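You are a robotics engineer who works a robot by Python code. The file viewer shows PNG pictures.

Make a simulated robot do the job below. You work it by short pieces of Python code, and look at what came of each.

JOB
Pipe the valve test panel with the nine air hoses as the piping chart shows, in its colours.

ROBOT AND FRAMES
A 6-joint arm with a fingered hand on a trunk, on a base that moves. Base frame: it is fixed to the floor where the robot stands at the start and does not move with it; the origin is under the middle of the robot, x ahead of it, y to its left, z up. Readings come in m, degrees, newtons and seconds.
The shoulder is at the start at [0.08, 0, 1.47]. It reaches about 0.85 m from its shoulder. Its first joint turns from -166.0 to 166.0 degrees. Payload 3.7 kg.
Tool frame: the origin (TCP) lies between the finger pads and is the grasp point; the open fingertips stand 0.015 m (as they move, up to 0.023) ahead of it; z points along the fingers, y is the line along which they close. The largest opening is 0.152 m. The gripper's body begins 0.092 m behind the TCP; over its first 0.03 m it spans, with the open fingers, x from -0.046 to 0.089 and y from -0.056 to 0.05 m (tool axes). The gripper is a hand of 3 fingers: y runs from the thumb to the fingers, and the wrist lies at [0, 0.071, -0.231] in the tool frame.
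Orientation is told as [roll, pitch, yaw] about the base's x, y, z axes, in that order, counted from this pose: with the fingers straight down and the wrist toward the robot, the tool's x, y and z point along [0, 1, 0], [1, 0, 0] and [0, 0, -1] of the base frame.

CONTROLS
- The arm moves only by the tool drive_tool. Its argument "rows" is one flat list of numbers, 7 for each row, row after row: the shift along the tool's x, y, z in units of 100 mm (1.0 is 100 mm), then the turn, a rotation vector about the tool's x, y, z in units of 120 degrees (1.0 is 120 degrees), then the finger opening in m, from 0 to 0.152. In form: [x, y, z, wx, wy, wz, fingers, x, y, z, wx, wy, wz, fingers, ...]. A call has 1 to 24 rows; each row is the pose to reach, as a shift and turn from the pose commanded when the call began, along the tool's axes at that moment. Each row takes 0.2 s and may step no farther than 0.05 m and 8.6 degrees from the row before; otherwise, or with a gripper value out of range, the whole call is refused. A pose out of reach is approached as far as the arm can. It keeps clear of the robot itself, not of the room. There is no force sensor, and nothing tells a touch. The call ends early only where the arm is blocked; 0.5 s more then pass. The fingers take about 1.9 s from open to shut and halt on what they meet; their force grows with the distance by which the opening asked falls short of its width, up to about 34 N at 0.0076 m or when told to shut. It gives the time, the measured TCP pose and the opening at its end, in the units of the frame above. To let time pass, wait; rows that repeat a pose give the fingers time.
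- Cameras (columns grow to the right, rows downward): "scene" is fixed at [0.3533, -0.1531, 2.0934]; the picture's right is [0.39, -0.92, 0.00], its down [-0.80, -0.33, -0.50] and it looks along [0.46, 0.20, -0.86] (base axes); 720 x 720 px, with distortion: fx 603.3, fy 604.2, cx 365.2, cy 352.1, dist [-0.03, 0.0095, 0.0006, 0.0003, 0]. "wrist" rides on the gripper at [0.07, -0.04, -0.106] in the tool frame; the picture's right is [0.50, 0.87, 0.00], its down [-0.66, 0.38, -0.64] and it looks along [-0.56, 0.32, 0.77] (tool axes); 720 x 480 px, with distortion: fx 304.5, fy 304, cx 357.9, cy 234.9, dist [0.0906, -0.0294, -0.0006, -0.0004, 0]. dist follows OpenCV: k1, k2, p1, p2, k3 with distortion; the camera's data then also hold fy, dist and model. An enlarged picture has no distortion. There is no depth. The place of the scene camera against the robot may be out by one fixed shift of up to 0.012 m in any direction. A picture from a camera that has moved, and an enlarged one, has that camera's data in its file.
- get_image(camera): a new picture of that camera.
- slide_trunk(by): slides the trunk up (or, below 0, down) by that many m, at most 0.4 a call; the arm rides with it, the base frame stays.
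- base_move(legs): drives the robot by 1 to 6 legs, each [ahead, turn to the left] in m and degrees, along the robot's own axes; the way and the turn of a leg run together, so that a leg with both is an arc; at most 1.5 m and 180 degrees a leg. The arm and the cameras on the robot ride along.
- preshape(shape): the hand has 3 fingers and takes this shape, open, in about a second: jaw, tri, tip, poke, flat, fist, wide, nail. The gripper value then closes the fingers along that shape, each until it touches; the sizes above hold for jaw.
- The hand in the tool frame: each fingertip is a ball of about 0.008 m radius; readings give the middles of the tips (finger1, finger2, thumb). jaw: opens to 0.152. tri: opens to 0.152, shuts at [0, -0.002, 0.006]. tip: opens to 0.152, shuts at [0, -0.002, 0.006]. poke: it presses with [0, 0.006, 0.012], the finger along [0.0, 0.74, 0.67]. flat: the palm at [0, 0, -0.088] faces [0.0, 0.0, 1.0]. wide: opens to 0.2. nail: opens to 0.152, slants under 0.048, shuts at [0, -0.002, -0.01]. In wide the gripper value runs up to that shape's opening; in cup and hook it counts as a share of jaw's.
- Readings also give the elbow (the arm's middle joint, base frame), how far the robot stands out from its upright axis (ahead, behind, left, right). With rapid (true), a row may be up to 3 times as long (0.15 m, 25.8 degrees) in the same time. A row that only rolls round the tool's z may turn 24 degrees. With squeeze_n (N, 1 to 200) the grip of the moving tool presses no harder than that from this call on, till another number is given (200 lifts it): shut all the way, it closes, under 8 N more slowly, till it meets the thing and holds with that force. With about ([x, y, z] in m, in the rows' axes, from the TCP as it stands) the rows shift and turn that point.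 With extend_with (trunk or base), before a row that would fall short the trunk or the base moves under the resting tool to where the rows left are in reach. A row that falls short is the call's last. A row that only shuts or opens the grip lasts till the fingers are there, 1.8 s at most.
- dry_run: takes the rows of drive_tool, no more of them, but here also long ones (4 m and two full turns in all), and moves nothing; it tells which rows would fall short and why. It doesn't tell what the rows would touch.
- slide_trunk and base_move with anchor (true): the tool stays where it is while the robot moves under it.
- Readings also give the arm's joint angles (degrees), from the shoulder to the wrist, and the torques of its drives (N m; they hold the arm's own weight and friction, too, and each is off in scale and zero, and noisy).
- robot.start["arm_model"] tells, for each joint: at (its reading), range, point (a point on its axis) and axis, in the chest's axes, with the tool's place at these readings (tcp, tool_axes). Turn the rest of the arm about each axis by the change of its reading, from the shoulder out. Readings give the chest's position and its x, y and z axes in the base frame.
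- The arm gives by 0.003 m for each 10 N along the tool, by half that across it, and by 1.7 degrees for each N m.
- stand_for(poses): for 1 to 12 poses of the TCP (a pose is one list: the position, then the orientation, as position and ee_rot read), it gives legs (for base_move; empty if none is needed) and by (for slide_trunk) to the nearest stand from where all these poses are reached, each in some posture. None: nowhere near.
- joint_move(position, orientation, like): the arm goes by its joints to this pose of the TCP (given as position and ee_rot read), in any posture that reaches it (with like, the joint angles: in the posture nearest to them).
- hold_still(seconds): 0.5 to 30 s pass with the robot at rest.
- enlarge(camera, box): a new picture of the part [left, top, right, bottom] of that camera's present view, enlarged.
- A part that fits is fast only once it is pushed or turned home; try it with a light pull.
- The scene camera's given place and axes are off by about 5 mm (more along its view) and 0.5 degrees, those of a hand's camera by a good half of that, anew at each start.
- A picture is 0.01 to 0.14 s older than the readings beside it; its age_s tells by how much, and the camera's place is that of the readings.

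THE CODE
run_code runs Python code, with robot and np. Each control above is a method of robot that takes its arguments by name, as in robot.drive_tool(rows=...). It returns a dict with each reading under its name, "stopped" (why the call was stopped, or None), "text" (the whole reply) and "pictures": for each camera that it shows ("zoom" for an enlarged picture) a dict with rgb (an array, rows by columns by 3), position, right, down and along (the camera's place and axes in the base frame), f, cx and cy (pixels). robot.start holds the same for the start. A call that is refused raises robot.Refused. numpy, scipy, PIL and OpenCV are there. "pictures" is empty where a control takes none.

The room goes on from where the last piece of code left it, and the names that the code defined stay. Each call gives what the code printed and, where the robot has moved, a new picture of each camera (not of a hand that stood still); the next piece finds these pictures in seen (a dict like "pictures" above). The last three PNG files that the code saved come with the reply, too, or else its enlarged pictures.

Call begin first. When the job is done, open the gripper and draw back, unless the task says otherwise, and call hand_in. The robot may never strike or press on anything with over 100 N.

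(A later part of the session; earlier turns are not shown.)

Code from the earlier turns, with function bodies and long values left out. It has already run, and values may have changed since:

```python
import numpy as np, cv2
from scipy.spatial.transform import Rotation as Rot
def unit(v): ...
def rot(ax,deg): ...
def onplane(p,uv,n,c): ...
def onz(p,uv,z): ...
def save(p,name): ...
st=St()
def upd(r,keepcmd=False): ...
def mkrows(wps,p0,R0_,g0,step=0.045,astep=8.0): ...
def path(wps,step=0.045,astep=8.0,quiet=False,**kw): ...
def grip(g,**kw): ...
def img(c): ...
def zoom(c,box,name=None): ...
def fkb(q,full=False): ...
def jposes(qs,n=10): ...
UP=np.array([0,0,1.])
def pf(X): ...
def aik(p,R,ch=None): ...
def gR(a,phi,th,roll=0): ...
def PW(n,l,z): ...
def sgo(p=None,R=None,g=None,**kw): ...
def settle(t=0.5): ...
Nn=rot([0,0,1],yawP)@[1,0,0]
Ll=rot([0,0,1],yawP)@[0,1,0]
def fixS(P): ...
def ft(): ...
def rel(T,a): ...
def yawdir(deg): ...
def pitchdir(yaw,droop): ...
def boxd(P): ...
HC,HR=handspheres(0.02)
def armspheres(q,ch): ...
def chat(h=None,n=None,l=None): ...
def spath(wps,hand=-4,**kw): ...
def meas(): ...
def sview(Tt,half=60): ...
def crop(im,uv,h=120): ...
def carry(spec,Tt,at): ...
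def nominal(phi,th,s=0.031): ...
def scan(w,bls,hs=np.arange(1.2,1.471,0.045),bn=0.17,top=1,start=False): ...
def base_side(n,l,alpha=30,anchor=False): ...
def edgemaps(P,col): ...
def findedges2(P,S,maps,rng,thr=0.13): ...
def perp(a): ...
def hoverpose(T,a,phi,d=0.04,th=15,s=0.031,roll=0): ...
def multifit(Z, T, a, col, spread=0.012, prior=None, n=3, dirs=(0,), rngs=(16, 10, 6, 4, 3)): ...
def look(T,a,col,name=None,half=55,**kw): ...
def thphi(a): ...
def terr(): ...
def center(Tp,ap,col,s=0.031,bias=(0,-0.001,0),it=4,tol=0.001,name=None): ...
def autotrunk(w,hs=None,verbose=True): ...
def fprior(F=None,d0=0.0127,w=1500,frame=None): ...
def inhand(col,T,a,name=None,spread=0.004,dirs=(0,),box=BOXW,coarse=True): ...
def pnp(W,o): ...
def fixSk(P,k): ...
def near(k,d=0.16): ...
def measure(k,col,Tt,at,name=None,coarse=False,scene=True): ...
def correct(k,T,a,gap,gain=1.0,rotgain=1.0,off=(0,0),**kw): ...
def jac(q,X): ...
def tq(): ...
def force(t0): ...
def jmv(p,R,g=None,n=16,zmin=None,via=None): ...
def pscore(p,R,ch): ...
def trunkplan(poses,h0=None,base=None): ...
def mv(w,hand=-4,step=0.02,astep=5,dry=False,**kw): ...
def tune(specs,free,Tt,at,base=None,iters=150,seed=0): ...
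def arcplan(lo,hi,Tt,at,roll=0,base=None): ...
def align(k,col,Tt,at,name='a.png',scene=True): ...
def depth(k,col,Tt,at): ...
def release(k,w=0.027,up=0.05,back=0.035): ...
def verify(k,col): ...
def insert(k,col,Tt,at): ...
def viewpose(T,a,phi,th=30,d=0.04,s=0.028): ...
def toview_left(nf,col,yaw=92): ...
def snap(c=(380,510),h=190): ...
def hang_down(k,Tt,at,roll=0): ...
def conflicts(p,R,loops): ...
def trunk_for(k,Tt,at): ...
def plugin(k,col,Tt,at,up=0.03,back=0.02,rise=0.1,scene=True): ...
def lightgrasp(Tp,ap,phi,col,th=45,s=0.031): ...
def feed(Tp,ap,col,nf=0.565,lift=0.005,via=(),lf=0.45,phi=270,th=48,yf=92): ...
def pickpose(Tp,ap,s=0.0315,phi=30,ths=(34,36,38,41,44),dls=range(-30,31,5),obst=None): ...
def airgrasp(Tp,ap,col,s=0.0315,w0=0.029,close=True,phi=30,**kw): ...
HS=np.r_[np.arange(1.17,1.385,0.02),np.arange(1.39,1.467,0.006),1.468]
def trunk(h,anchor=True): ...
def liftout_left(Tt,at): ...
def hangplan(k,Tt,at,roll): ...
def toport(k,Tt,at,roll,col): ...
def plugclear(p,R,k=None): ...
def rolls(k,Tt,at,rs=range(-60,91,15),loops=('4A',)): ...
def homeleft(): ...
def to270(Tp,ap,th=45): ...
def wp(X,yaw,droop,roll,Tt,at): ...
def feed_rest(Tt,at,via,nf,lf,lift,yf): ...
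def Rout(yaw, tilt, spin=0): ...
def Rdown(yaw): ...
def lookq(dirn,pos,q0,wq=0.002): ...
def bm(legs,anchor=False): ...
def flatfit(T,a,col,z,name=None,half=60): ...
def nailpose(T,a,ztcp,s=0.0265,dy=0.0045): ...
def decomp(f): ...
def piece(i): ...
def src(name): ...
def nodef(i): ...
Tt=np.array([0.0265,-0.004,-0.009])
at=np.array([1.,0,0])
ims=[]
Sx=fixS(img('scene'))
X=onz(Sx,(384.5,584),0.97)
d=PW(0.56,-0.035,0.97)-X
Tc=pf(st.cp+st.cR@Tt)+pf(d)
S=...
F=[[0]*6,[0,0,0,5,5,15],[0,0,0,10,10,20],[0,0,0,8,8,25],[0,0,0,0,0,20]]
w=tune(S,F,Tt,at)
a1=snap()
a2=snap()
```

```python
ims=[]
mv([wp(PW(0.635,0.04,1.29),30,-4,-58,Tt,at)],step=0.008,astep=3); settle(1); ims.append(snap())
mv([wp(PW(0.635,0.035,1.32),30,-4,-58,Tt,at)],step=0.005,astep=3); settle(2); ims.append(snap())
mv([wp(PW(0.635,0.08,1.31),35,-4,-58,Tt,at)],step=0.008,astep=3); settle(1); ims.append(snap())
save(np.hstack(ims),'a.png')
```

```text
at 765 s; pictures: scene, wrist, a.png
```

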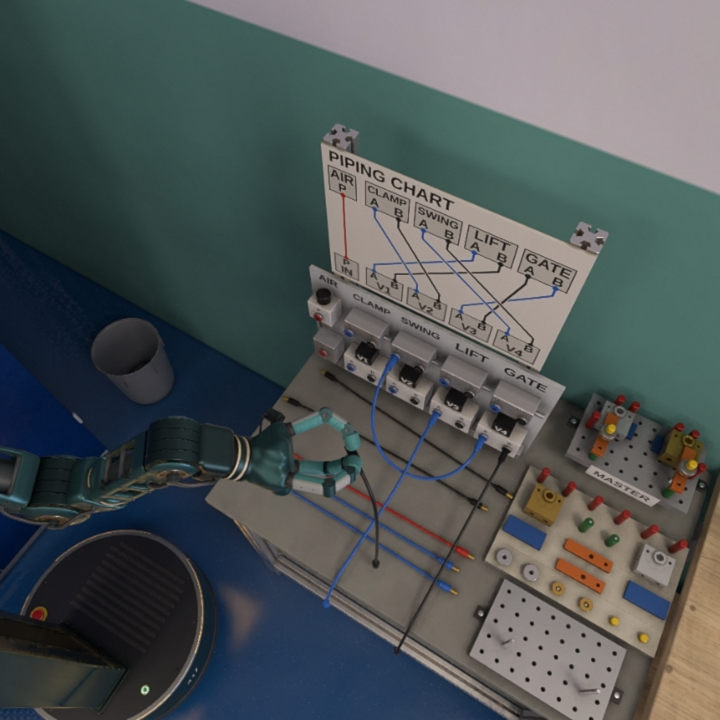

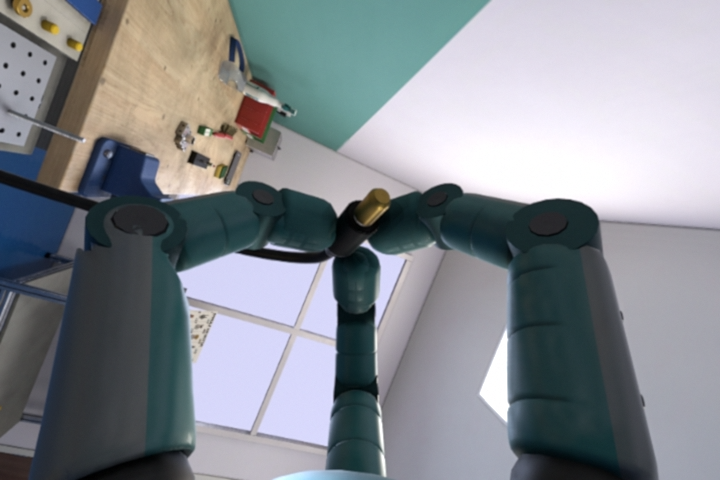

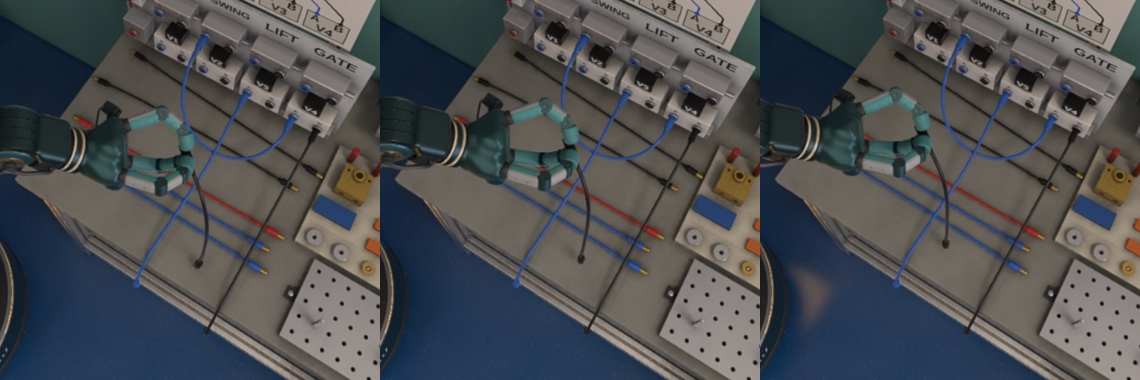

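```python
ims=[]
mv([wp(PW(0.62,0.005,1.30),30,-4,-58,Tt,at)],step=0.006,astep=3); settle(2)
mv([wp(PW(0.62,0.025,1.28),30,-4,-58,Tt,at),wp(PW(0.62,0.07,1.268),35,-4,-58,Tt,at)],step=0.006,astep=3); ims.append(snap())
mv([wp(PW(0.61,0.14,1.24),45,-6,-50,Tt,at)],step=0.008,astep=3); ims.append(snap())
mv([wp(PW(0.595,0.25,1.17),60,-9,-42,Tt,at)],step=0.01,astep=3); ims.append(snap())
save(np.hstack(ims),'a.png')
```

```text
at 784 s; pictures: scene, wrist, a.png
```

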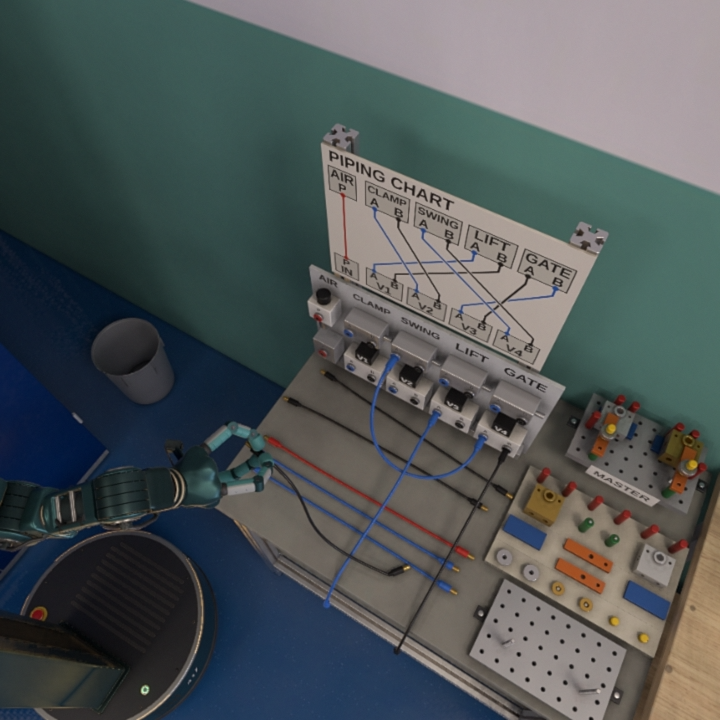

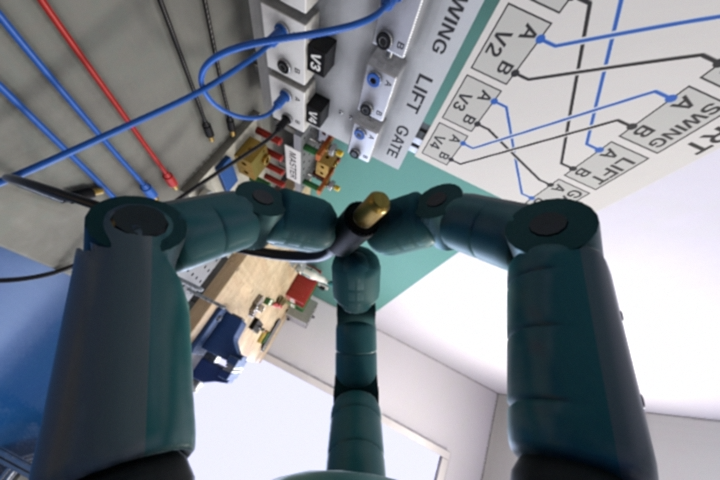

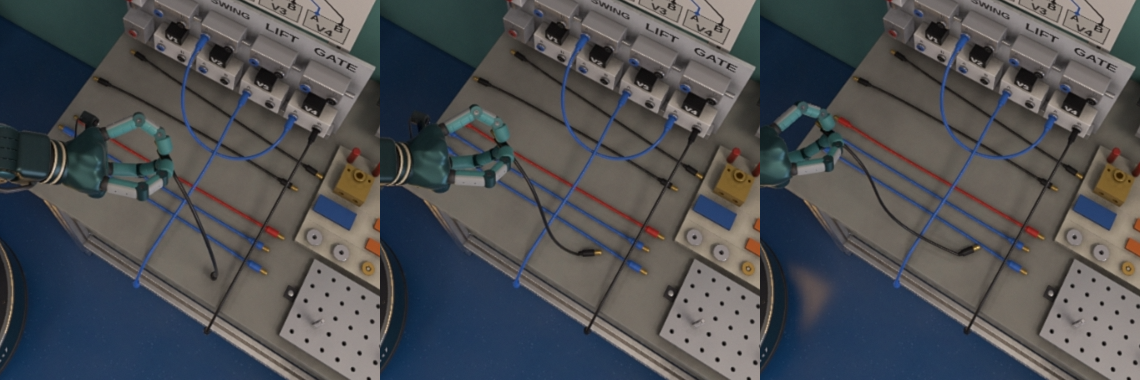

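```python
for rl in (-40,-25,-10,5,20):
    o=[]
    for s in ([0.565,0.442,0.89,90,0],[0.565,0.446,0.835,90,22],[0.565,0.438,0.80,90,44]):
        p,R,_=wp(PW(*s[:3]),s[3],s[4],rl,Tt,at); o.append((round((boxd(pf(p+HC@R.T))-HR).min()*1e3),round(max(pscore(p,R,chat(h))[0] for h in HS[::2]))))
    print(rl,o)
mv([wp(PW(0.575,0.37,1.03),80,-6,-25,Tt,at),wp(PW(0.565,0.442,0.90),90,0,-15,Tt,at)],step=0.01,astep=3); settle(1)
save(snap(),'a.png')
```

```text
-40 [(28, 52), (21, 43), (8, 33)]
-25 [(30, 38), (18, 52), (13, 45)]
-10 [(31, 22), (15, 44), (15, 49)]
5 [(28, 9), (12, 26), (13, 36)]
20 [(24, 1), (9, 14), (10, 23)]
at 793 s; pictures: scene, wrist, a.png
```

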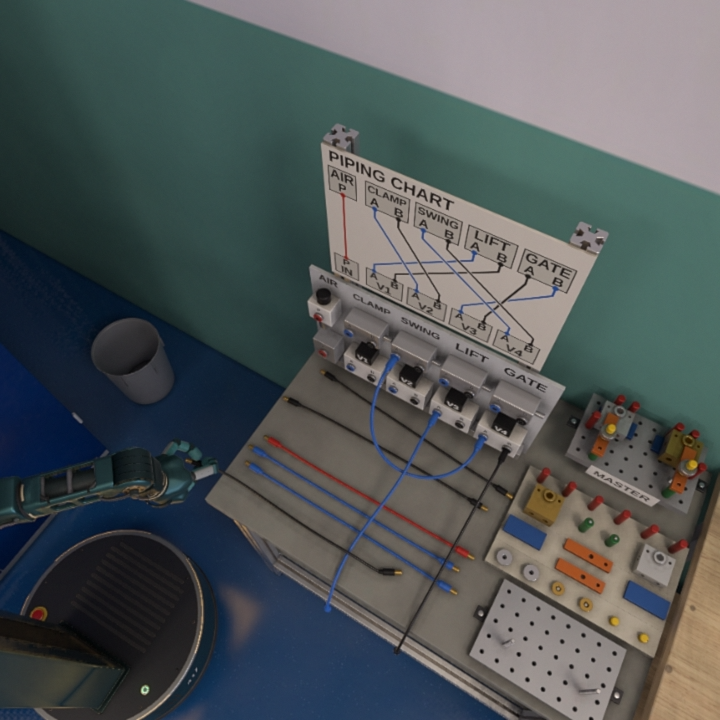

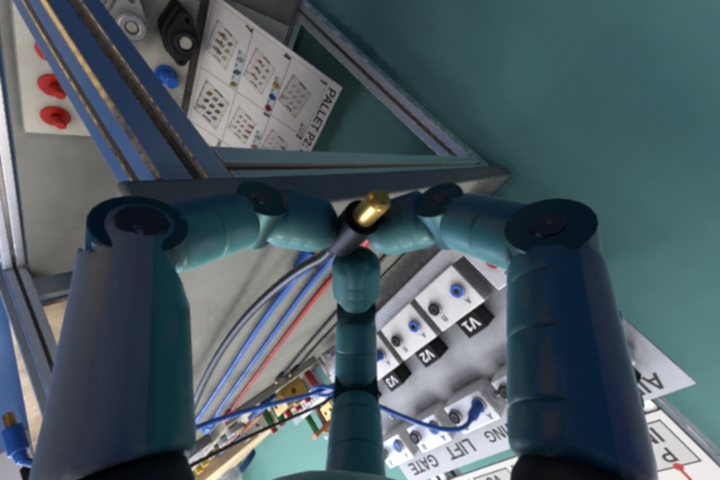

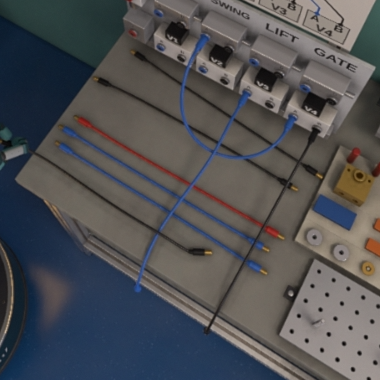

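```python
mv([wp(PW(0.565,0.446,0.838),90,20,-12,Tt,at),wp(PW(0.565,0.437,0.801),90,44,-10,Tt,at)],step=0.006,astep=3,hand=5); settle(1)
ims=[zoom('wrist',(250,130,460,290))['rgb'][:,130:590]]
for g in (0.024,0.032):
    grip(g,quiet=True); settle(1.0); ims.append(zoom('wrist',(250,130,460,290))['rgb'][:,130:590])
save(np.hstack(ims),'a.png')
```

```text
at 803 s; pictures: scene, wrist, a.png
```

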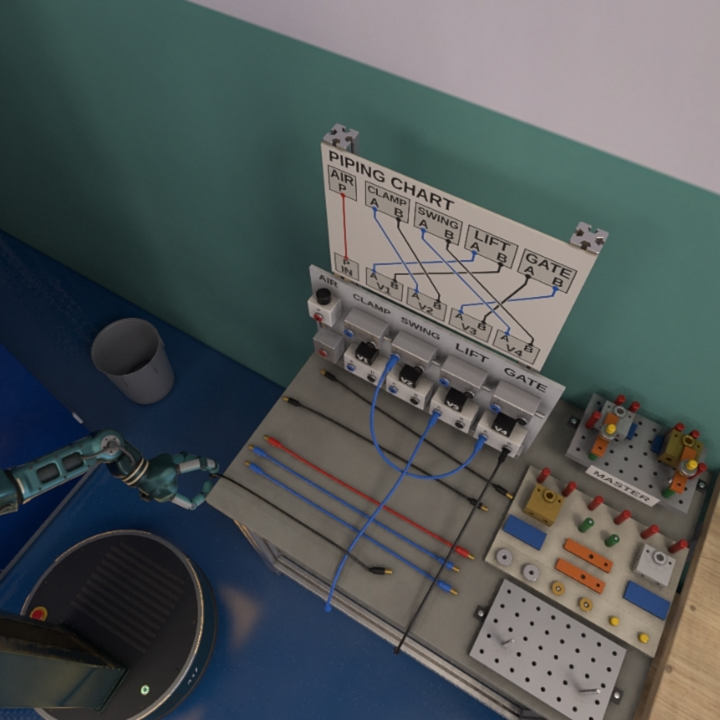

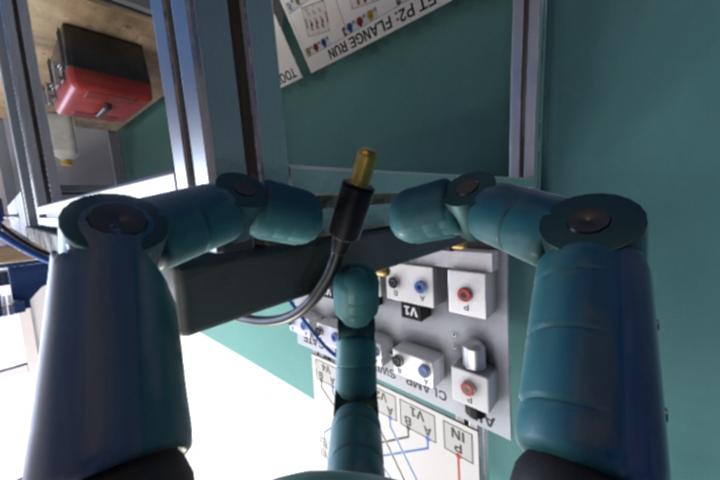

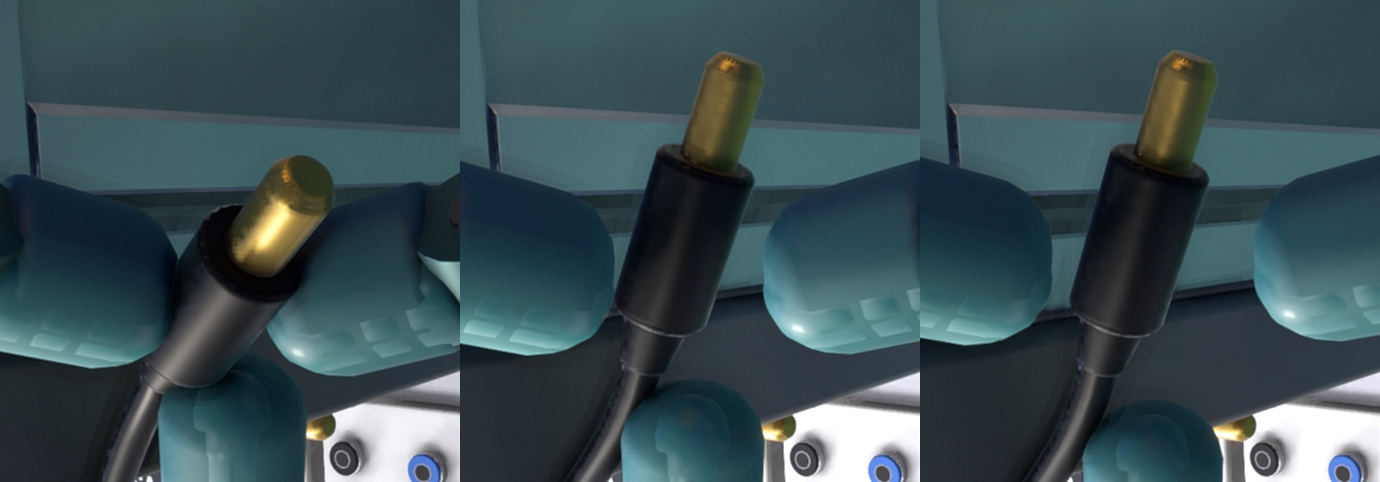

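```python
grip(0.04,quiet=True)
Tp,ap=look(PW(0.565,0.43,0.79),pitchdir(88,58),'black',None,spread=0.012,dirs=(-10,0,10))
sgo(st.cp-st.cR[:,2]*0.04,step=0.008,quiet=True); settle(3)
Tp,ap=look(Tp,ap,'black','a.png',spread=0.006)
```

```text
fit n [(48, 200)] med res 0.55 {}
plug [0.5654 0.4334 0.7873] yaw 105.1 droop 54.7
fit n [(50, 178)] med res 0.29 {}
plug [0.5761 0.4231 0.783 ] yaw 83.4 droop 65.9
at 808 s; pictures: scene, wrist, a.png
```

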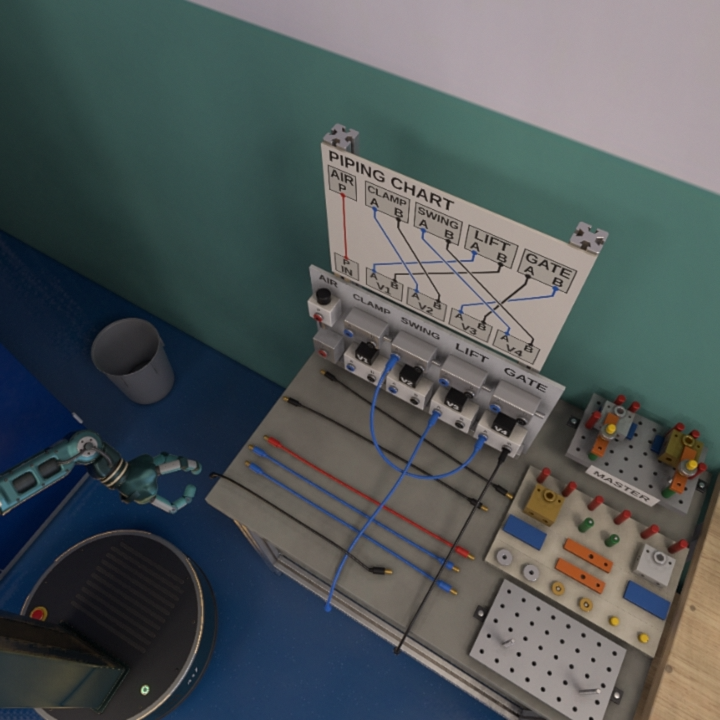

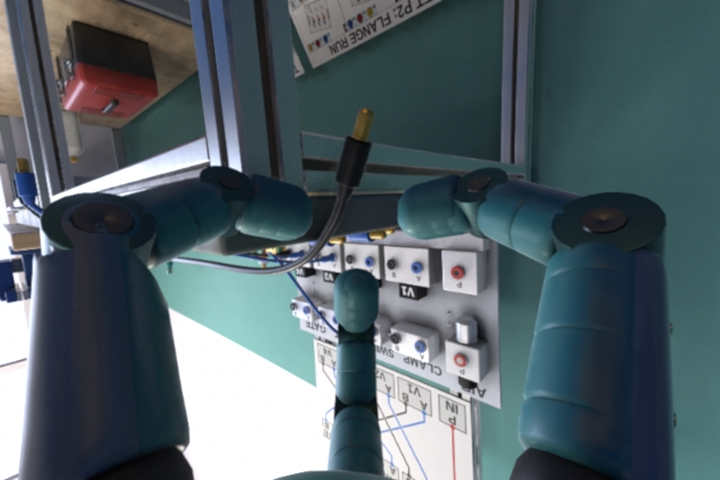

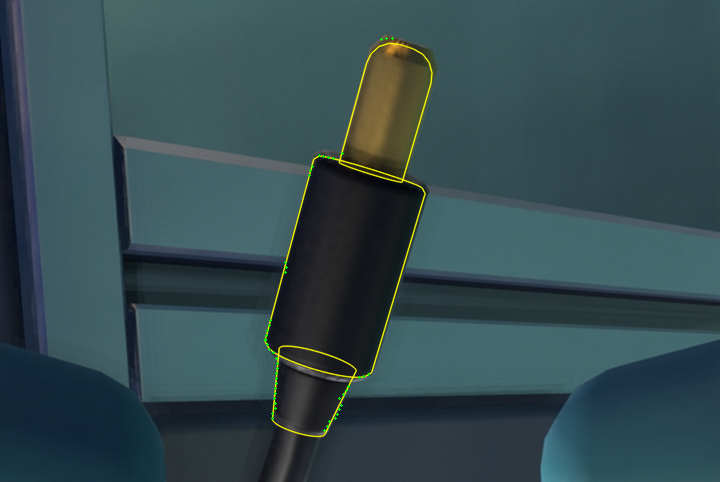

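```python
mv([(st.cp+Ll*0.05-Nn*0.01,None,None),(st.cp+Ll*0.09+UP*0.06-Nn*0.01,None,None)],hand=5)
bm([[-0.09,0]])
upd(robot.preshape(shape='tri')); st.g=0.152; grip(0.04,quiet=True)
QT=np.array([0,-3,0,116,0,-106,0.]); print(pf(fkb(QT)[0]))
poses=jposes([QT],14); print([pf(p).round(2) for p,R in poses[::2]])
spath([(p,R,None) for p,R in poses],step=0.05,astep=8.5,hand=30)
base_side(0.10,0.17,alpha=55)
```

```text
base [0.0732 0.6212 1.4703] [0.1585, 0.6018, -5.6] None tcp [0.4502 0.5226 0.898 ]
[0.5437 0.6427 0.9874]
[array([0.45, 0.53, 0.9 ]), array([0.47, 0.54, 0.9 ]), array([0.48, 0.56, 0.91]), array([0.49, 0.58, 0.92]), array([0.51, 0.6 , 0.93]), array([0.52, 0.61, 0.95]), array([0.54, 0.63, 0.97])]
t 818.0 p [0.6295 0.5605 0.9873] rpy [-0.1, -46.8, -5.7] w 0.0404 q [-0.2, -3.1, 0.0, 115.9, -0.1, -105.9, 0.5] stop None
  err [ 0.7867  0.6849 -0.1013] mm 0.38 deg
base [0.1006 0.1747 1.4701] [0.1271, 0.1578, -5.9] None tcp [0.5724 0.1911 0.9863]
at 831 s; pictures: scene, wrist
```

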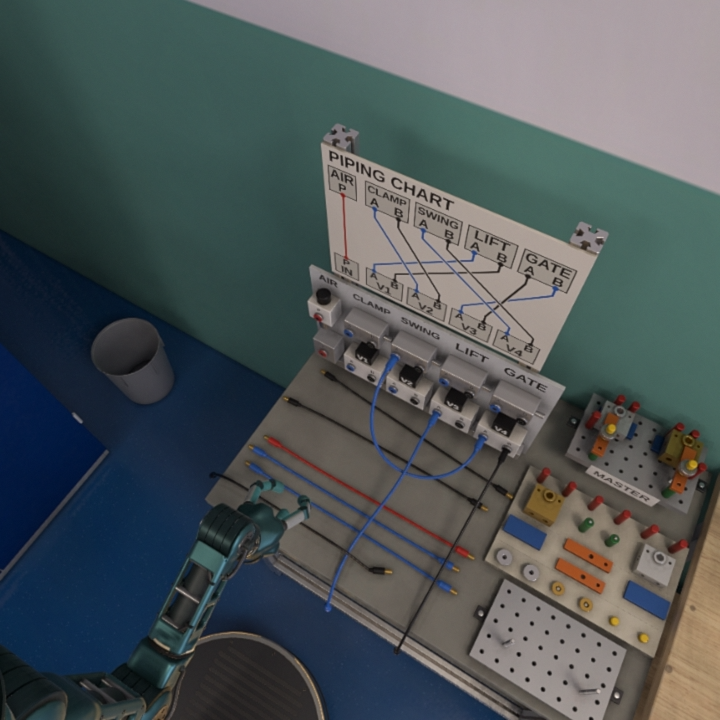

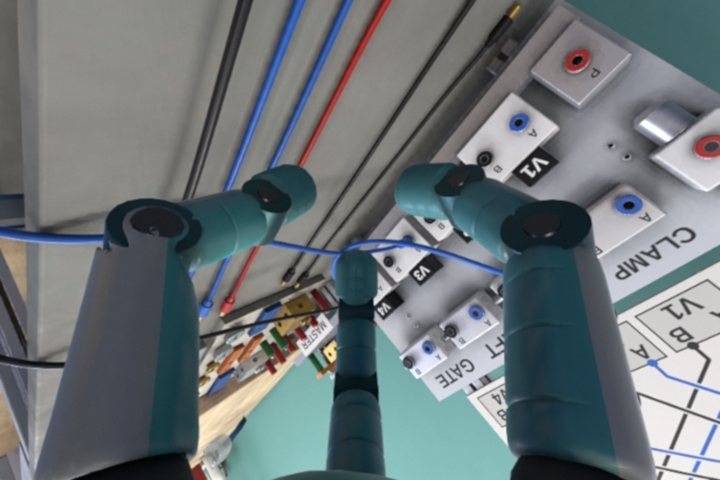

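```python
bm([[0.078,0]])
def toview_left(Tg,ag,col):
    pv,Rv=viewpose(Tg,ag,30,th=14); pv=pv+Ll*0.008
    if st.r['chest position'][2]<1.46: trunk(1.468)
    w,e=jmv(pv+UP*0.04+Ll*0.03,Rv,0.045) if aik(pv+UP*0.04+Ll*0.03,Rv)[0][1]>3 else jmv(pv+UP*0.008+Ll*0.025,Rv,0.045)
    mv(w+[(pv,Rv,None)],hand=5,step=0.04,astep=8); settle()
    return look(Tg,ag,col,'a.png',spread=0.02,dirs=(-12,0,12))
mv([(PW(0.62,0.42,1.0),gR(yawdir(35),30,30),None)],step=0.035,astep=7)
Tp,ap=toview_left(PW(0.57,0.432,0.787),pitchdir(90,56),'black')
```

```text
base [0.1845 0.1769 1.4703] [0.202, 0.1507, -6.1] None tcp [0.6566 0.1935 0.9836]
jmv {'m': 5.3, 'jump': 2.5, 'hand': 49.0, 'arm': 201.0, 'q': [-32.0, 24.0, 0.0, 57.0, 17.0, -110.0, -1.0], 'q5': 80.2} z [0.99 0.95 0.91 0.89 0.87 0.86] n [0.62 0.61 0.6  0.59 0.57 0.55]
fit n [(117, 118)] med res 0.50 {}
plug [0.575  0.4262 0.7805] yaw 91.6 droop 62.4
at 839 s; pictures: scene, wrist, a.png
```

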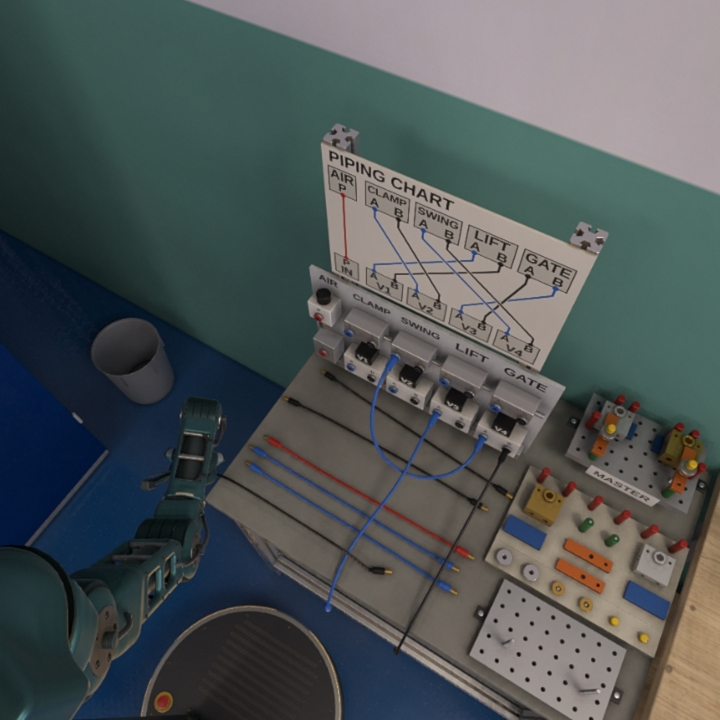

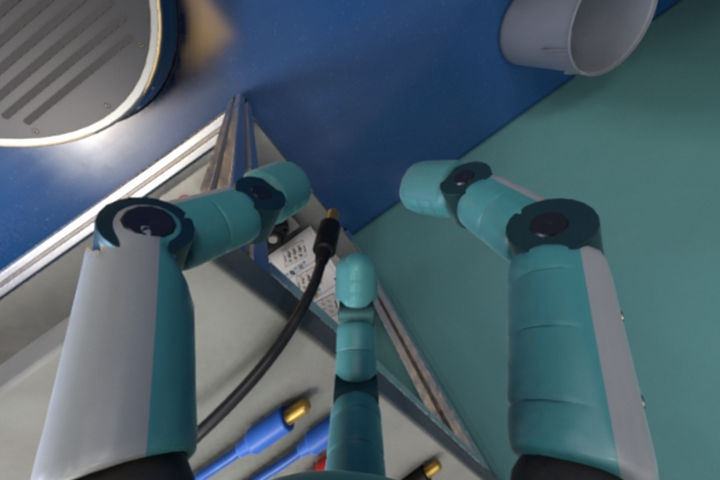

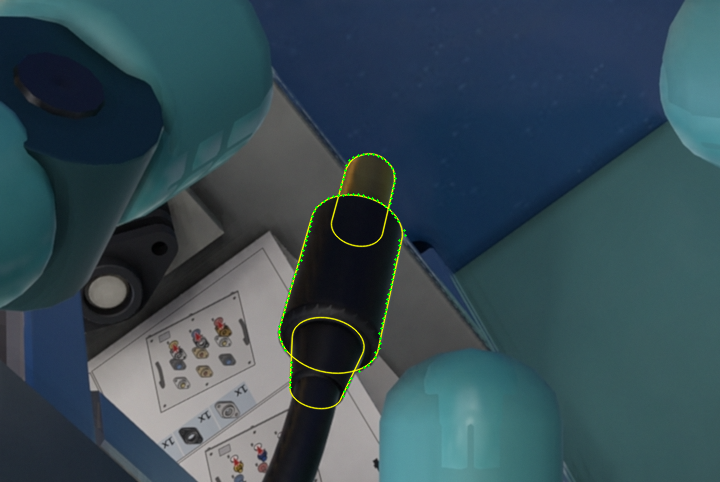

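```python
Tt,at=airgrasp(Tp,ap,'black')
```

```text
pick th 36 dyaw 0 clear 4.9 margin 3.8
mv: clear 6 cap 0.8 []
Traceback (most recent call last):
  File "code143", line 1, in <module>
    Tt,at=airgrasp(Tp,ap,'black')
          ~~~~~~~~^^^^^^^^^^^^^^^
  File "code90", line 14, in airgrasp
    mv(w,hand=1,step=0.008,astep=3); settle()
    ~~^^^^^^^^^^^^^^^^^^^^^^^^^^^^^
RuntimeError: no route
at 839 s; pictures: none, as the robot has not moved
```

```python
def slerp(R0_,R1_,s): return R0_@Rot.from_rotvec(Rot.from_matrix(R0_.T@R1_).as_rotvec()*s).as_matrix()
def airgrasp(Tp,ap,col,s=0.0315,w0=0.029,close=True,phi=30,**kw):
    p,R=pickpose(Tp,ap,s,phi,**kw); f=np.radians(phi); e=R@np.array([np.cos(f),np.sin(f),0]); u=unit(e*0.85-R[:,2]*0.5)
    w=[(p+u*0.026,slerp(R,st.cR,0.3),w0+0.004),(p+u*0.009,slerp(R,st.cR,0.08),w0),(p+u*0.001,R,None)]
    mv(w,hand=1,step=0.008,astep=3); settle()
    Tt,at=center(Tp,ap,col,s,name='a.png'); rel(Tt,at)
    e=Tt-at*s-np.array([0,-0.001,0.0055])
    if np.linalg.norm(e)>0.002 or not close: st.Tt,st.at=Tt,at; raise RuntimeError('not closing')
    grip(0.0,squeeze_n=10,quiet=True); settle(0.5); print(ft())
    th,ph=thphi(at); return inhand(col,*nominal(ph,th-11,s-0.002),'b.png')
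Tt,at=airgrasp(Tp,ap,'black')
```

```text
pick th 36 dyaw 0 clear 4.9 margin 3.8
mv: clear 6 cap 4.5 [(0, 6, 1.462, 3), (5, 7, 1.444, 6), (6, 8, 1.426, 3), (7, 10, 1.414, 3), (9, 11, 1.408, 3), (10, 12, 1.402, 2)]
fit n [(139, 146)] med res 0.25 {}
  centre err [-0.0138 -1.9    -1.6741] (35.7, 30.7) track [0.3039 1.1246 0.1149]
fit n [(120, 144)] med res 0.21 {}
  centre err [0.0823 0.5665 0.2528] (35.9, 30.6) track [-1.2352  0.2399 -0.012 ]
s 17.1 up 19.0 left 0.3 d 19.0 | s 38.3 up -9.0 left -19.3 d 21.3 | s 38.0 up -8.8 left 19.3 d 21.2
('rho', array([12. , 13.3, 12.8]), 'z', array([4.4, 4.7, 4.9]), 'w', 0.0122, 'h', array([-40.4, -38.3, -38.3]))
fit n [(53, 126)] med res 0.29 {}
  T_t [ 6.8008  9.0541 33.6022] (23.6, 41.8)
s 26.5 up 11.9 left 5.5 d 13.1 | s 32.3 up -0.8 left -10.8 d 10.8 | s 34.2 up -7.5 left 11.2 d 13.4
at 852 s; pictures: scene, wrist, a.png, b.png
```

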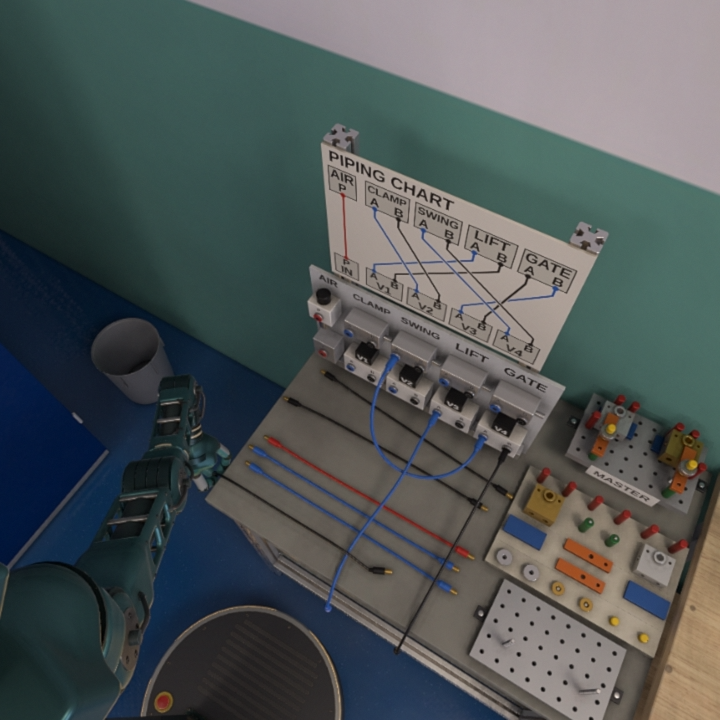

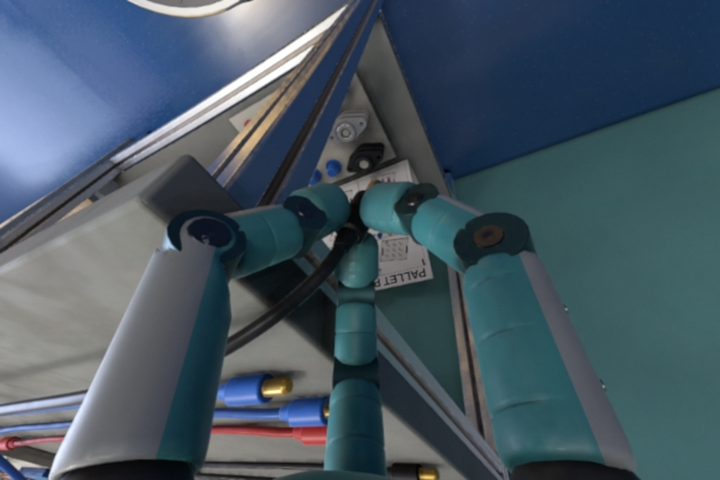

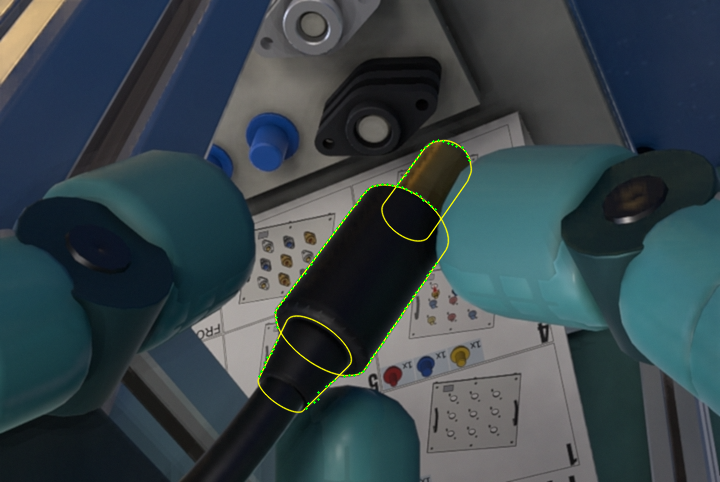

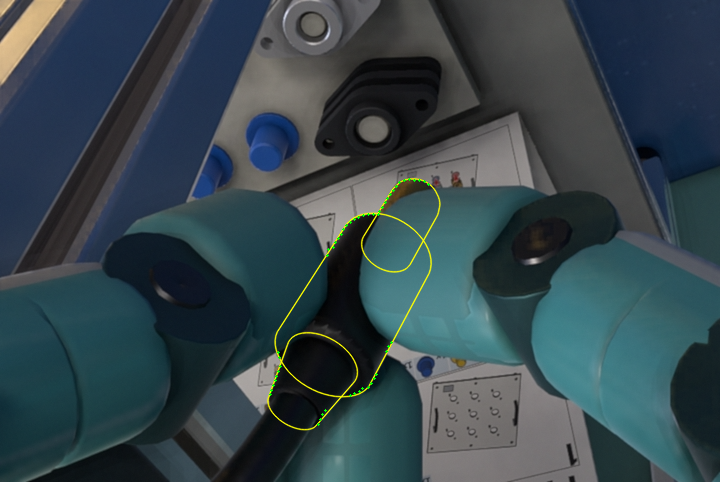

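```python
rolls('3B',Tt,at,rs=range(-60,91,10))
liftout_left(Tt,at); print(ft()[:6]); Tt,at=inhand('black',Tt,at,'a.png')
```

```text
roll -60 plug 7 3A box 7 kin 51 {'4A': {'palm': -18, 'wrist': 11}}
 roll -50 plug 14 3A box 7 kin 48 {'4A': {'palm': -5}}
 roll -40 plug 15 4A box 7 kin 44 {'4A': {'palm': -1}}
 roll -30 plug 11 4A box 7 kin 42 {'4A': {'fing': 10, 'palm': 1}}
 roll -20 plug 6 4A box 7 kin 39 {'4A': {'fing': 3, 'palm': 4}}
 roll -10 plug 3 4A box 7 kin 37 {'4A': {'fing': -3, 'palm': 5}}
 roll 0 plug 3 4A box 7 kin 30 {'4A': {'fing': -5, 'palm': 5}}
 roll 10 plug 5 4A box 7 kin 29 {'4A': {'fing': -9, 'palm': 2}}
 roll 20 plug 9 3A box 7 kin 24 {'4A': {'fing': -9, 'palm': -1}}
 roll 30 plug 13 3A box 7 kin 21 {'4A': {'fing': -4, 'palm': -4}}
 roll 40 plug 16 3A box 7 kin 20 {'4A': {'fing': 2, 'palm': -6}}
 roll 50 plug 16 4A box 7 kin 20 {'4A': {'fing': 9, 'palm': -7}}
 roll 60 plug 8 4A box 7 kin 18 {'4A': {'palm': -10}}
 roll 70 plug 1 4A box 3 kin 12 {'4A': {'fing': 5, 'palm': -13}}
 roll 80 plug -7 4A box -12 kin 4 {'4A': {'fing': -4, 'palm': -14}}
 roll 90 plug -14 4A box -35 kin -99 {'4A': {'fing': -12, 'palm': -14}}
mv: clear 13 cap 2.8 []
Traceback (most recent call last):
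  File "code145", line 2, in <module>
    liftout_left(Tt,at); print(ft()[:6]); Tt,at=inhand('black',Tt,at,'a.png')
    ~~~~~~~~~~~~^^^^^^^
  File "code92", line 6, in liftout_left
    mv([(st.cp+Ll*0.012+UP*0.008,None,None),wp(PW(T[0],0.482,0.825),y-5,30,0,Tt,at),wp(PW(T[0]+0.01,0.485,0.88),80,-5,0,Tt,at),wp(PW(0.62,0.43,0.94),50,-10,0,Tt,at)],hand=0,step=0.018,astep=5)
    ~~^^^^^^^^^^^^^^^^^^^^^^^^^^^^^^^^^^^^^^^^^^^^^^^^^^^^^^^^^^^^^^^^^^^^^^^^^^^^^^^^^^^^^^^^^^^^^^^^^^^^^^^^^^^^^^^^^^^^^^^^^^^^^^^^^^^^^^^^^^^^^^^^^^^^^^^^^^^^^^^^^^^^^^^^^^^^^^^^^^^^^^^^^^
RuntimeError: no route
at 852 s; pictures: none, as the robot has not moved
```

```python
def plugnow(Tt,at):
    T=pf(st.cp+st.cR@Tt); b=pf(st.cR@at); return T,np.degrees(np.arctan2(b[1],b[0])),-np.degrees(np.arcsin(b[2]))
def turned(deg,d,Tt,at):
    # lessen the droop by deg about the grasp point and shift by d
    a=st.cR@at; dR=rot(np.cross(a,UP),deg); return (st.cp+d,dR@st.cR,None)
def liftout_left(Tt,at):
    T,y,dr=plugnow(Tt,at)
    mv([turned(10,Ll*0.014+UP*0.008,Tt,at),wp(PW(T[0],0.482,0.825),y-5,28,0,Tt,at),wp(PW(T[0]+0.01,0.485,0.88),80,-5,0,Tt,at),wp(PW(0.62,0.43,0.94),50,-10,0,Tt,at)],hand=0,step=0.018,astep=5)
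print(plugnow(Tt,at))
liftout_left(Tt,at); print(ft()[:6]); Tt,at=inhand('black',Tt,at,'a.png')
w=hangplan('3B',Tt,at,42); mv(w,dry=True)
```

```text
(array([0.5782, 0.4182, 0.781 ]), np.float64(73.73022246638867), np.float64(74.50502425637399))
mv: clear 9 cap 7.0 []
Traceback (most recent call last):
  File "code146", line 10, in <module>
    liftout_left(Tt,at); print(ft()[:6]); Tt,at=inhand('black',Tt,at,'a.png')
    ~~~~~~~~~~~~^^^^^^^
  File "code146", line 8, in liftout_left
    mv([turned(10,Ll*0.014+UP*0.008,Tt,at),wp(PW(T[0],0.482,0.825),y-5,28,0,Tt,at),wp(PW(T[0]+0.01,0.485,0.88),80,-5,0,Tt,at),wp(PW(0.62,0.43,0.94),50,-10,0,Tt,at)],hand=0,step=0.018,astep=5)
    ~~^^^^^^^^^^^^^^^^^^^^^^^^^^^^^^^^^^^^^^^^^^^^^^^^^^^^^^^^^^^^^^^^^^^^^^^^^^^^^^^^^^^^^^^^^^^^^^^^^^^^^^^^^^^^^^^^^^^^^^^^^^^^^^^^^^^^^^^^^^^^^^^^^^^^^^^^^^^^^^^^^^^^^^^^^^^^^^^^^^^^^^^^^
RuntimeError: no route
at 852 s; pictures: none, as the robot has not moved
```

```python
T,y,dr=plugnow(Tt,at)
w=[turned(10,Ll*0.014+UP*0.008,Tt,at),wp(PW(T[0],0.482,0.825),y-5,28,0,Tt,at),wp(PW(T[0]+0.01,0.485,0.88),80,-5,0,Tt,at)]
poses=[(st.cp,st.cR,0)]+mkrows(w,st.cp,st.cR,0,0.018,5)
print(st.q,st.r['chest position'])
for p,R,g in poses[:12]:
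    print([round(pscore(p,R,chat(h))[0]) for h in (1.39,1.40,1.41,1.42,1.43,1.44,1.45,1.46,1.468)], (aik(p,R,chat(1.40)) or [[np.zeros(1)]])[0][0].round())
```

```text
[ -37.    40.4    0.    29.2    0.1 -114.3    9.9] [0.2021, 0.1505, 1.4009]
[-4, 1, -99, -99, -99, -99, -99, -99, -99] [ -37.   41.    0.   28.   -0. -114.   10.]
[-7, -4, 0, 4, 10, -99, -99, -99, -99] [ -36.   34.    0.   44.    2. -119.    8.]
[-8, -5, -2, 1, 4, 8, 13, -99, -99] [ -35.   30.    0.   53.    4. -120.    7.]
[-8, -5, -3, 0, 3, 6, 10, 14, 12] [ -34.   28.    0.   59.    7. -120.    7.]
[-7, -5, -3, 0, 3, 6, 9, 12, 15] [ -32.   25.    0.   63.   11. -120.    7.]
[-7, -4, -2, 0, 3, 6, 8, 12, 14] [ -30.   23.    0.   67.   15. -119.    7.]
[-5, -3, -1, 1, 4, 6, 9, 12, 14] [ -29.   21.    0.   70.   18. -118.    8.]
[-4, -2, 0, 3, 5, 7, 10, 12, 15] [ -27.   19.    0.   73.   22. -117.    7.]
[-2, 0, 2, 4, 6, 9, 11, 13, 16] [ -25.   17.    0.   75.   26. -115.    7.]
[0, 2, 4, 6, 8, 10, 13, 15, 17] [ -24.   16.    0.   77.   29. -113.    7.]
[2, 4, 6, 8, 10, 12, 14, 17, 19] [ -22.   14.    0.   78.   33. -111.    6.]
[5, 6, 8, 10, 12, 14, 16, 18, 20] [ -21.   12.    0.   79.   36. -109.    5.]
at 852 s; pictures: none, as the robot has not moved
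```

```python
def liftout_left(Tt,at):
    by=min(1.468-st.r['chest position'][2],0.04)
    cl=[round((boxd(pf(st.cp+UP*z+HC@st.cR.T))-HR).min()*1e3) for z in np.linspace(0,by,5)]; print('lift',by,cl)
    if by>0.008:
        assert min(cl)>=2
        upd(robot.slide_trunk(by=float(by)))
    T,y,dr=plugnow(Tt,at)
    w=[turned(12,Ll*0.02,Tt,at),wp(PW(T[0],0.482,max(0.828,T[2]+0.02)),max(y-5,80),28,0,Tt,at),wp(PW(T[0]+0.01,0.485,0.88),80,-5,0,Tt,at),wp(PW(0.62,0.43,0.94),50,-10,0,Tt,at)]
    mv(w,hand=0,step=0.018,astep=5)
try:
    liftout_left(Tt,at)
except RuntimeError as e:
    print(e); print(st.q)
print(ft()[:6]); Tt,at=inhand('black',Tt,at,'a.png')
```

```text
lift 0.04 [5, 6, 7, 9, 12]
mv: clear 17 cap 3.2 []
no route
[ -37.    40.4    0.    29.1    0.1 -114.2   10. ]
('rho', array([12. , 13.3, 12.8]), 'z', array([4.4, 4.7, 4.9]), 'w', 0.0123)
fit n [(51, 127)] med res 0.35 {}
  T_t [ 6.9681  9.0072 33.17  ] (23.9, 42.4)
s 26.1 up 11.7 left 5.4 d 12.9 | s 31.9 up -0.7 left -11.1 d 11.1 | s 33.9 up -7.7 left 10.8 d 13.2
at 853 s; pictures: scene, wrist, a.png
```

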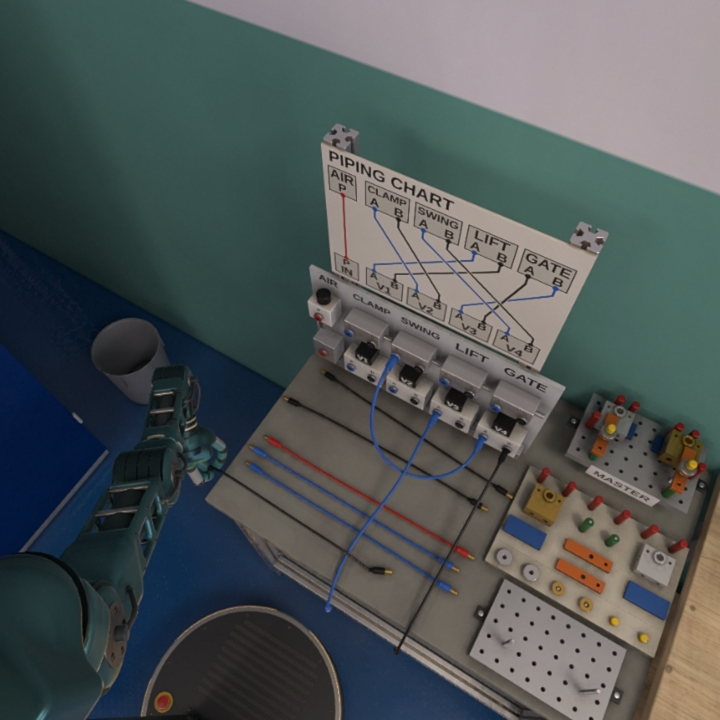

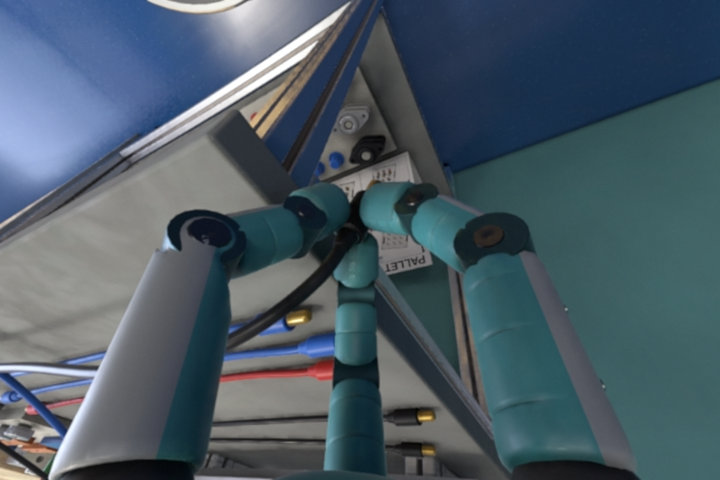

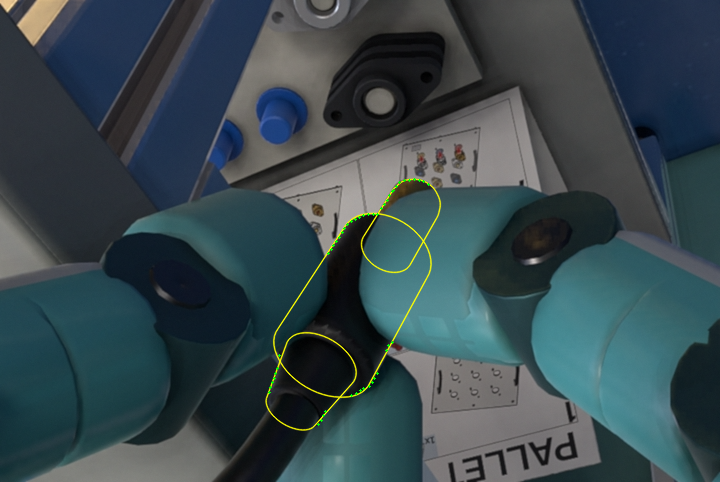

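```python
def unlimit(dq6=10,dq1=-2):
    q=st.q.copy(); q[5]+=dq6; q[0]+=dq1
    p0,R0_=fkb(st.q); out=[]
    for s in np.linspace(0,1,5)[1:]:
        p,R=fkb(st.q+(q-st.q)*s); out.append((st.cp+p-p0,R@R0_.T@st.cR,None))
    cl=[round((boxd(pf(p+HC@R.T))-HR).min()*1e3) for p,R,g in out]; print('unlimit',cl,pf(out[-1][0]))
    assert min(cl)>2
    path(out,quiet=True)
unlimit()
T,y,dr=plugnow(Tt,at); print(T,y,dr)
mv([wp(PW(T[0],0.482,0.85),80,28,0,Tt,at),wp(PW(T[0]+0.01,0.485,0.89),75,-5,0,Tt,at),wp(PW(0.62,0.43,0.94),50,-10,0,Tt,at)],hand=0,step=0.018,astep=5)
w=hangplan('3B',Tt,at,42); mv(w,dry=True)
```

```text
unlimit [19, 25, 33, 41] [0.5957 0.45   0.8441]
[0.6039 0.4599 0.8114] 63.404084028519705 65.18389678645968
mv: clear 25 cap 12.4 [(0, 2, 1.444, 8), (1, 23, 1.462, 11)]
tuned 16.6
[[  0.62   0.43   0.94  50.   -10.     0.  ]
 [  0.71   0.32   1.14  17.09 -22.65  -4.75]
 [  0.77   0.27   1.33  15.   -13.44  23.73]
 [  0.68   0.03   1.36  -5.69  -3.18  37.71]
 [  0.62  -0.01   1.33   5.78 -13.39  34.36]
 [  0.63  -0.     1.2  -12.    -3.82  45.  ]
 [  0.77  -0.01   1.13   1.17  -2.87  51.87]
 [  0.84  -0.01   1.07   0.     0.    42.  ]]
mv: clear 64 cap 15.8 [(0, 40, 1.402, 11), (39, 62, 1.29, 14)]
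at 863 s; pictures: scene, wrist
```

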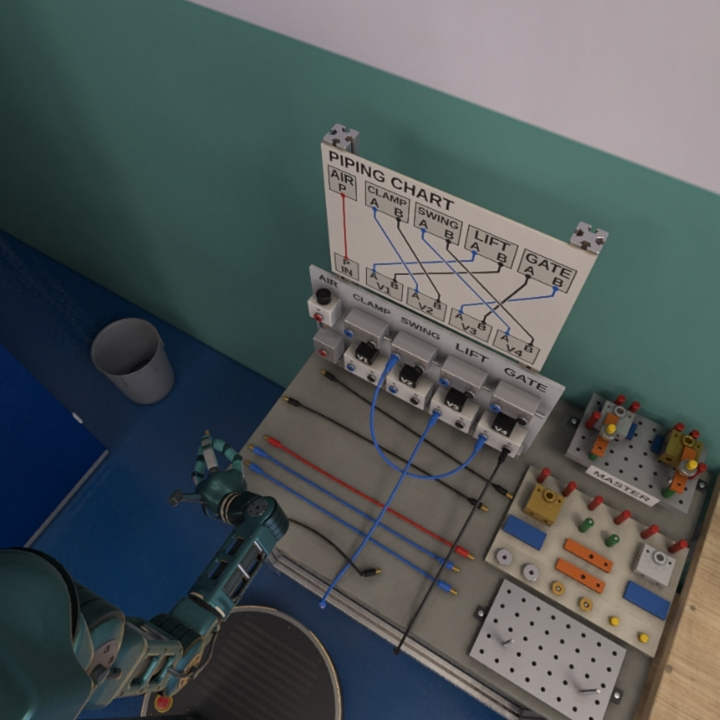

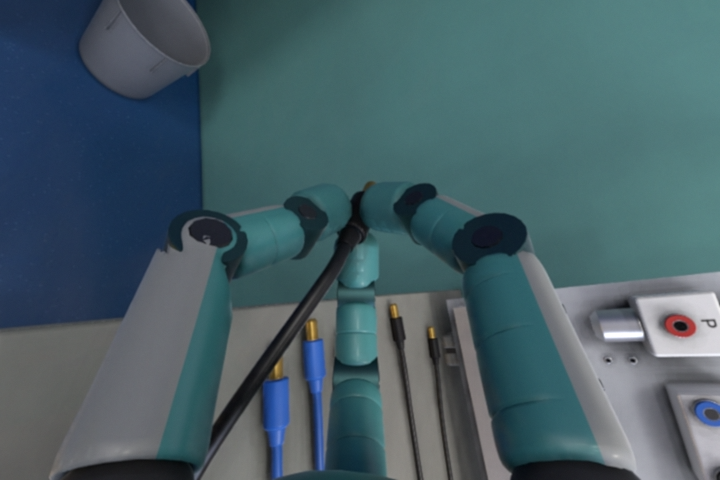

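```python
ims=[]
mv(w[:2],step=0.025,astep=6); ims.append(snap()); print(ft()[:6])
mv(w[2:4],step=0.022,astep=6); settle(2); ims.append(snap()); print(ft()[:6])
mv(w[4:5],step=0.02,astep=6); settle(1); ims.append(snap())
save(np.hstack(ims),'a.png'); Tt,at=inhand('black',Tt,at)
```

```text
('rho', array([12.1, 13.3, 12.8]), 'z', array([5.2, 4.7, 4.9]), 'w', 0.013)
('rho', array([12.1, 13.3, 12.8]), 'z', array([5.2, 4.7, 4.9]), 'w', 0.0124)
fit n [(36, 122)] med res 1.58 {}
  T_t [ 1.2314  8.6195 40.5567] (21.2, 33.7)
s 30.7 up 17.3 left -9.7 d 19.8 | s 37.4 up -2.6 left -5.9 d 6.5 | s 37.9 up 13.4 left 10.7 d 17.2
at 880 s; pictures: scene, wrist, a.png
```

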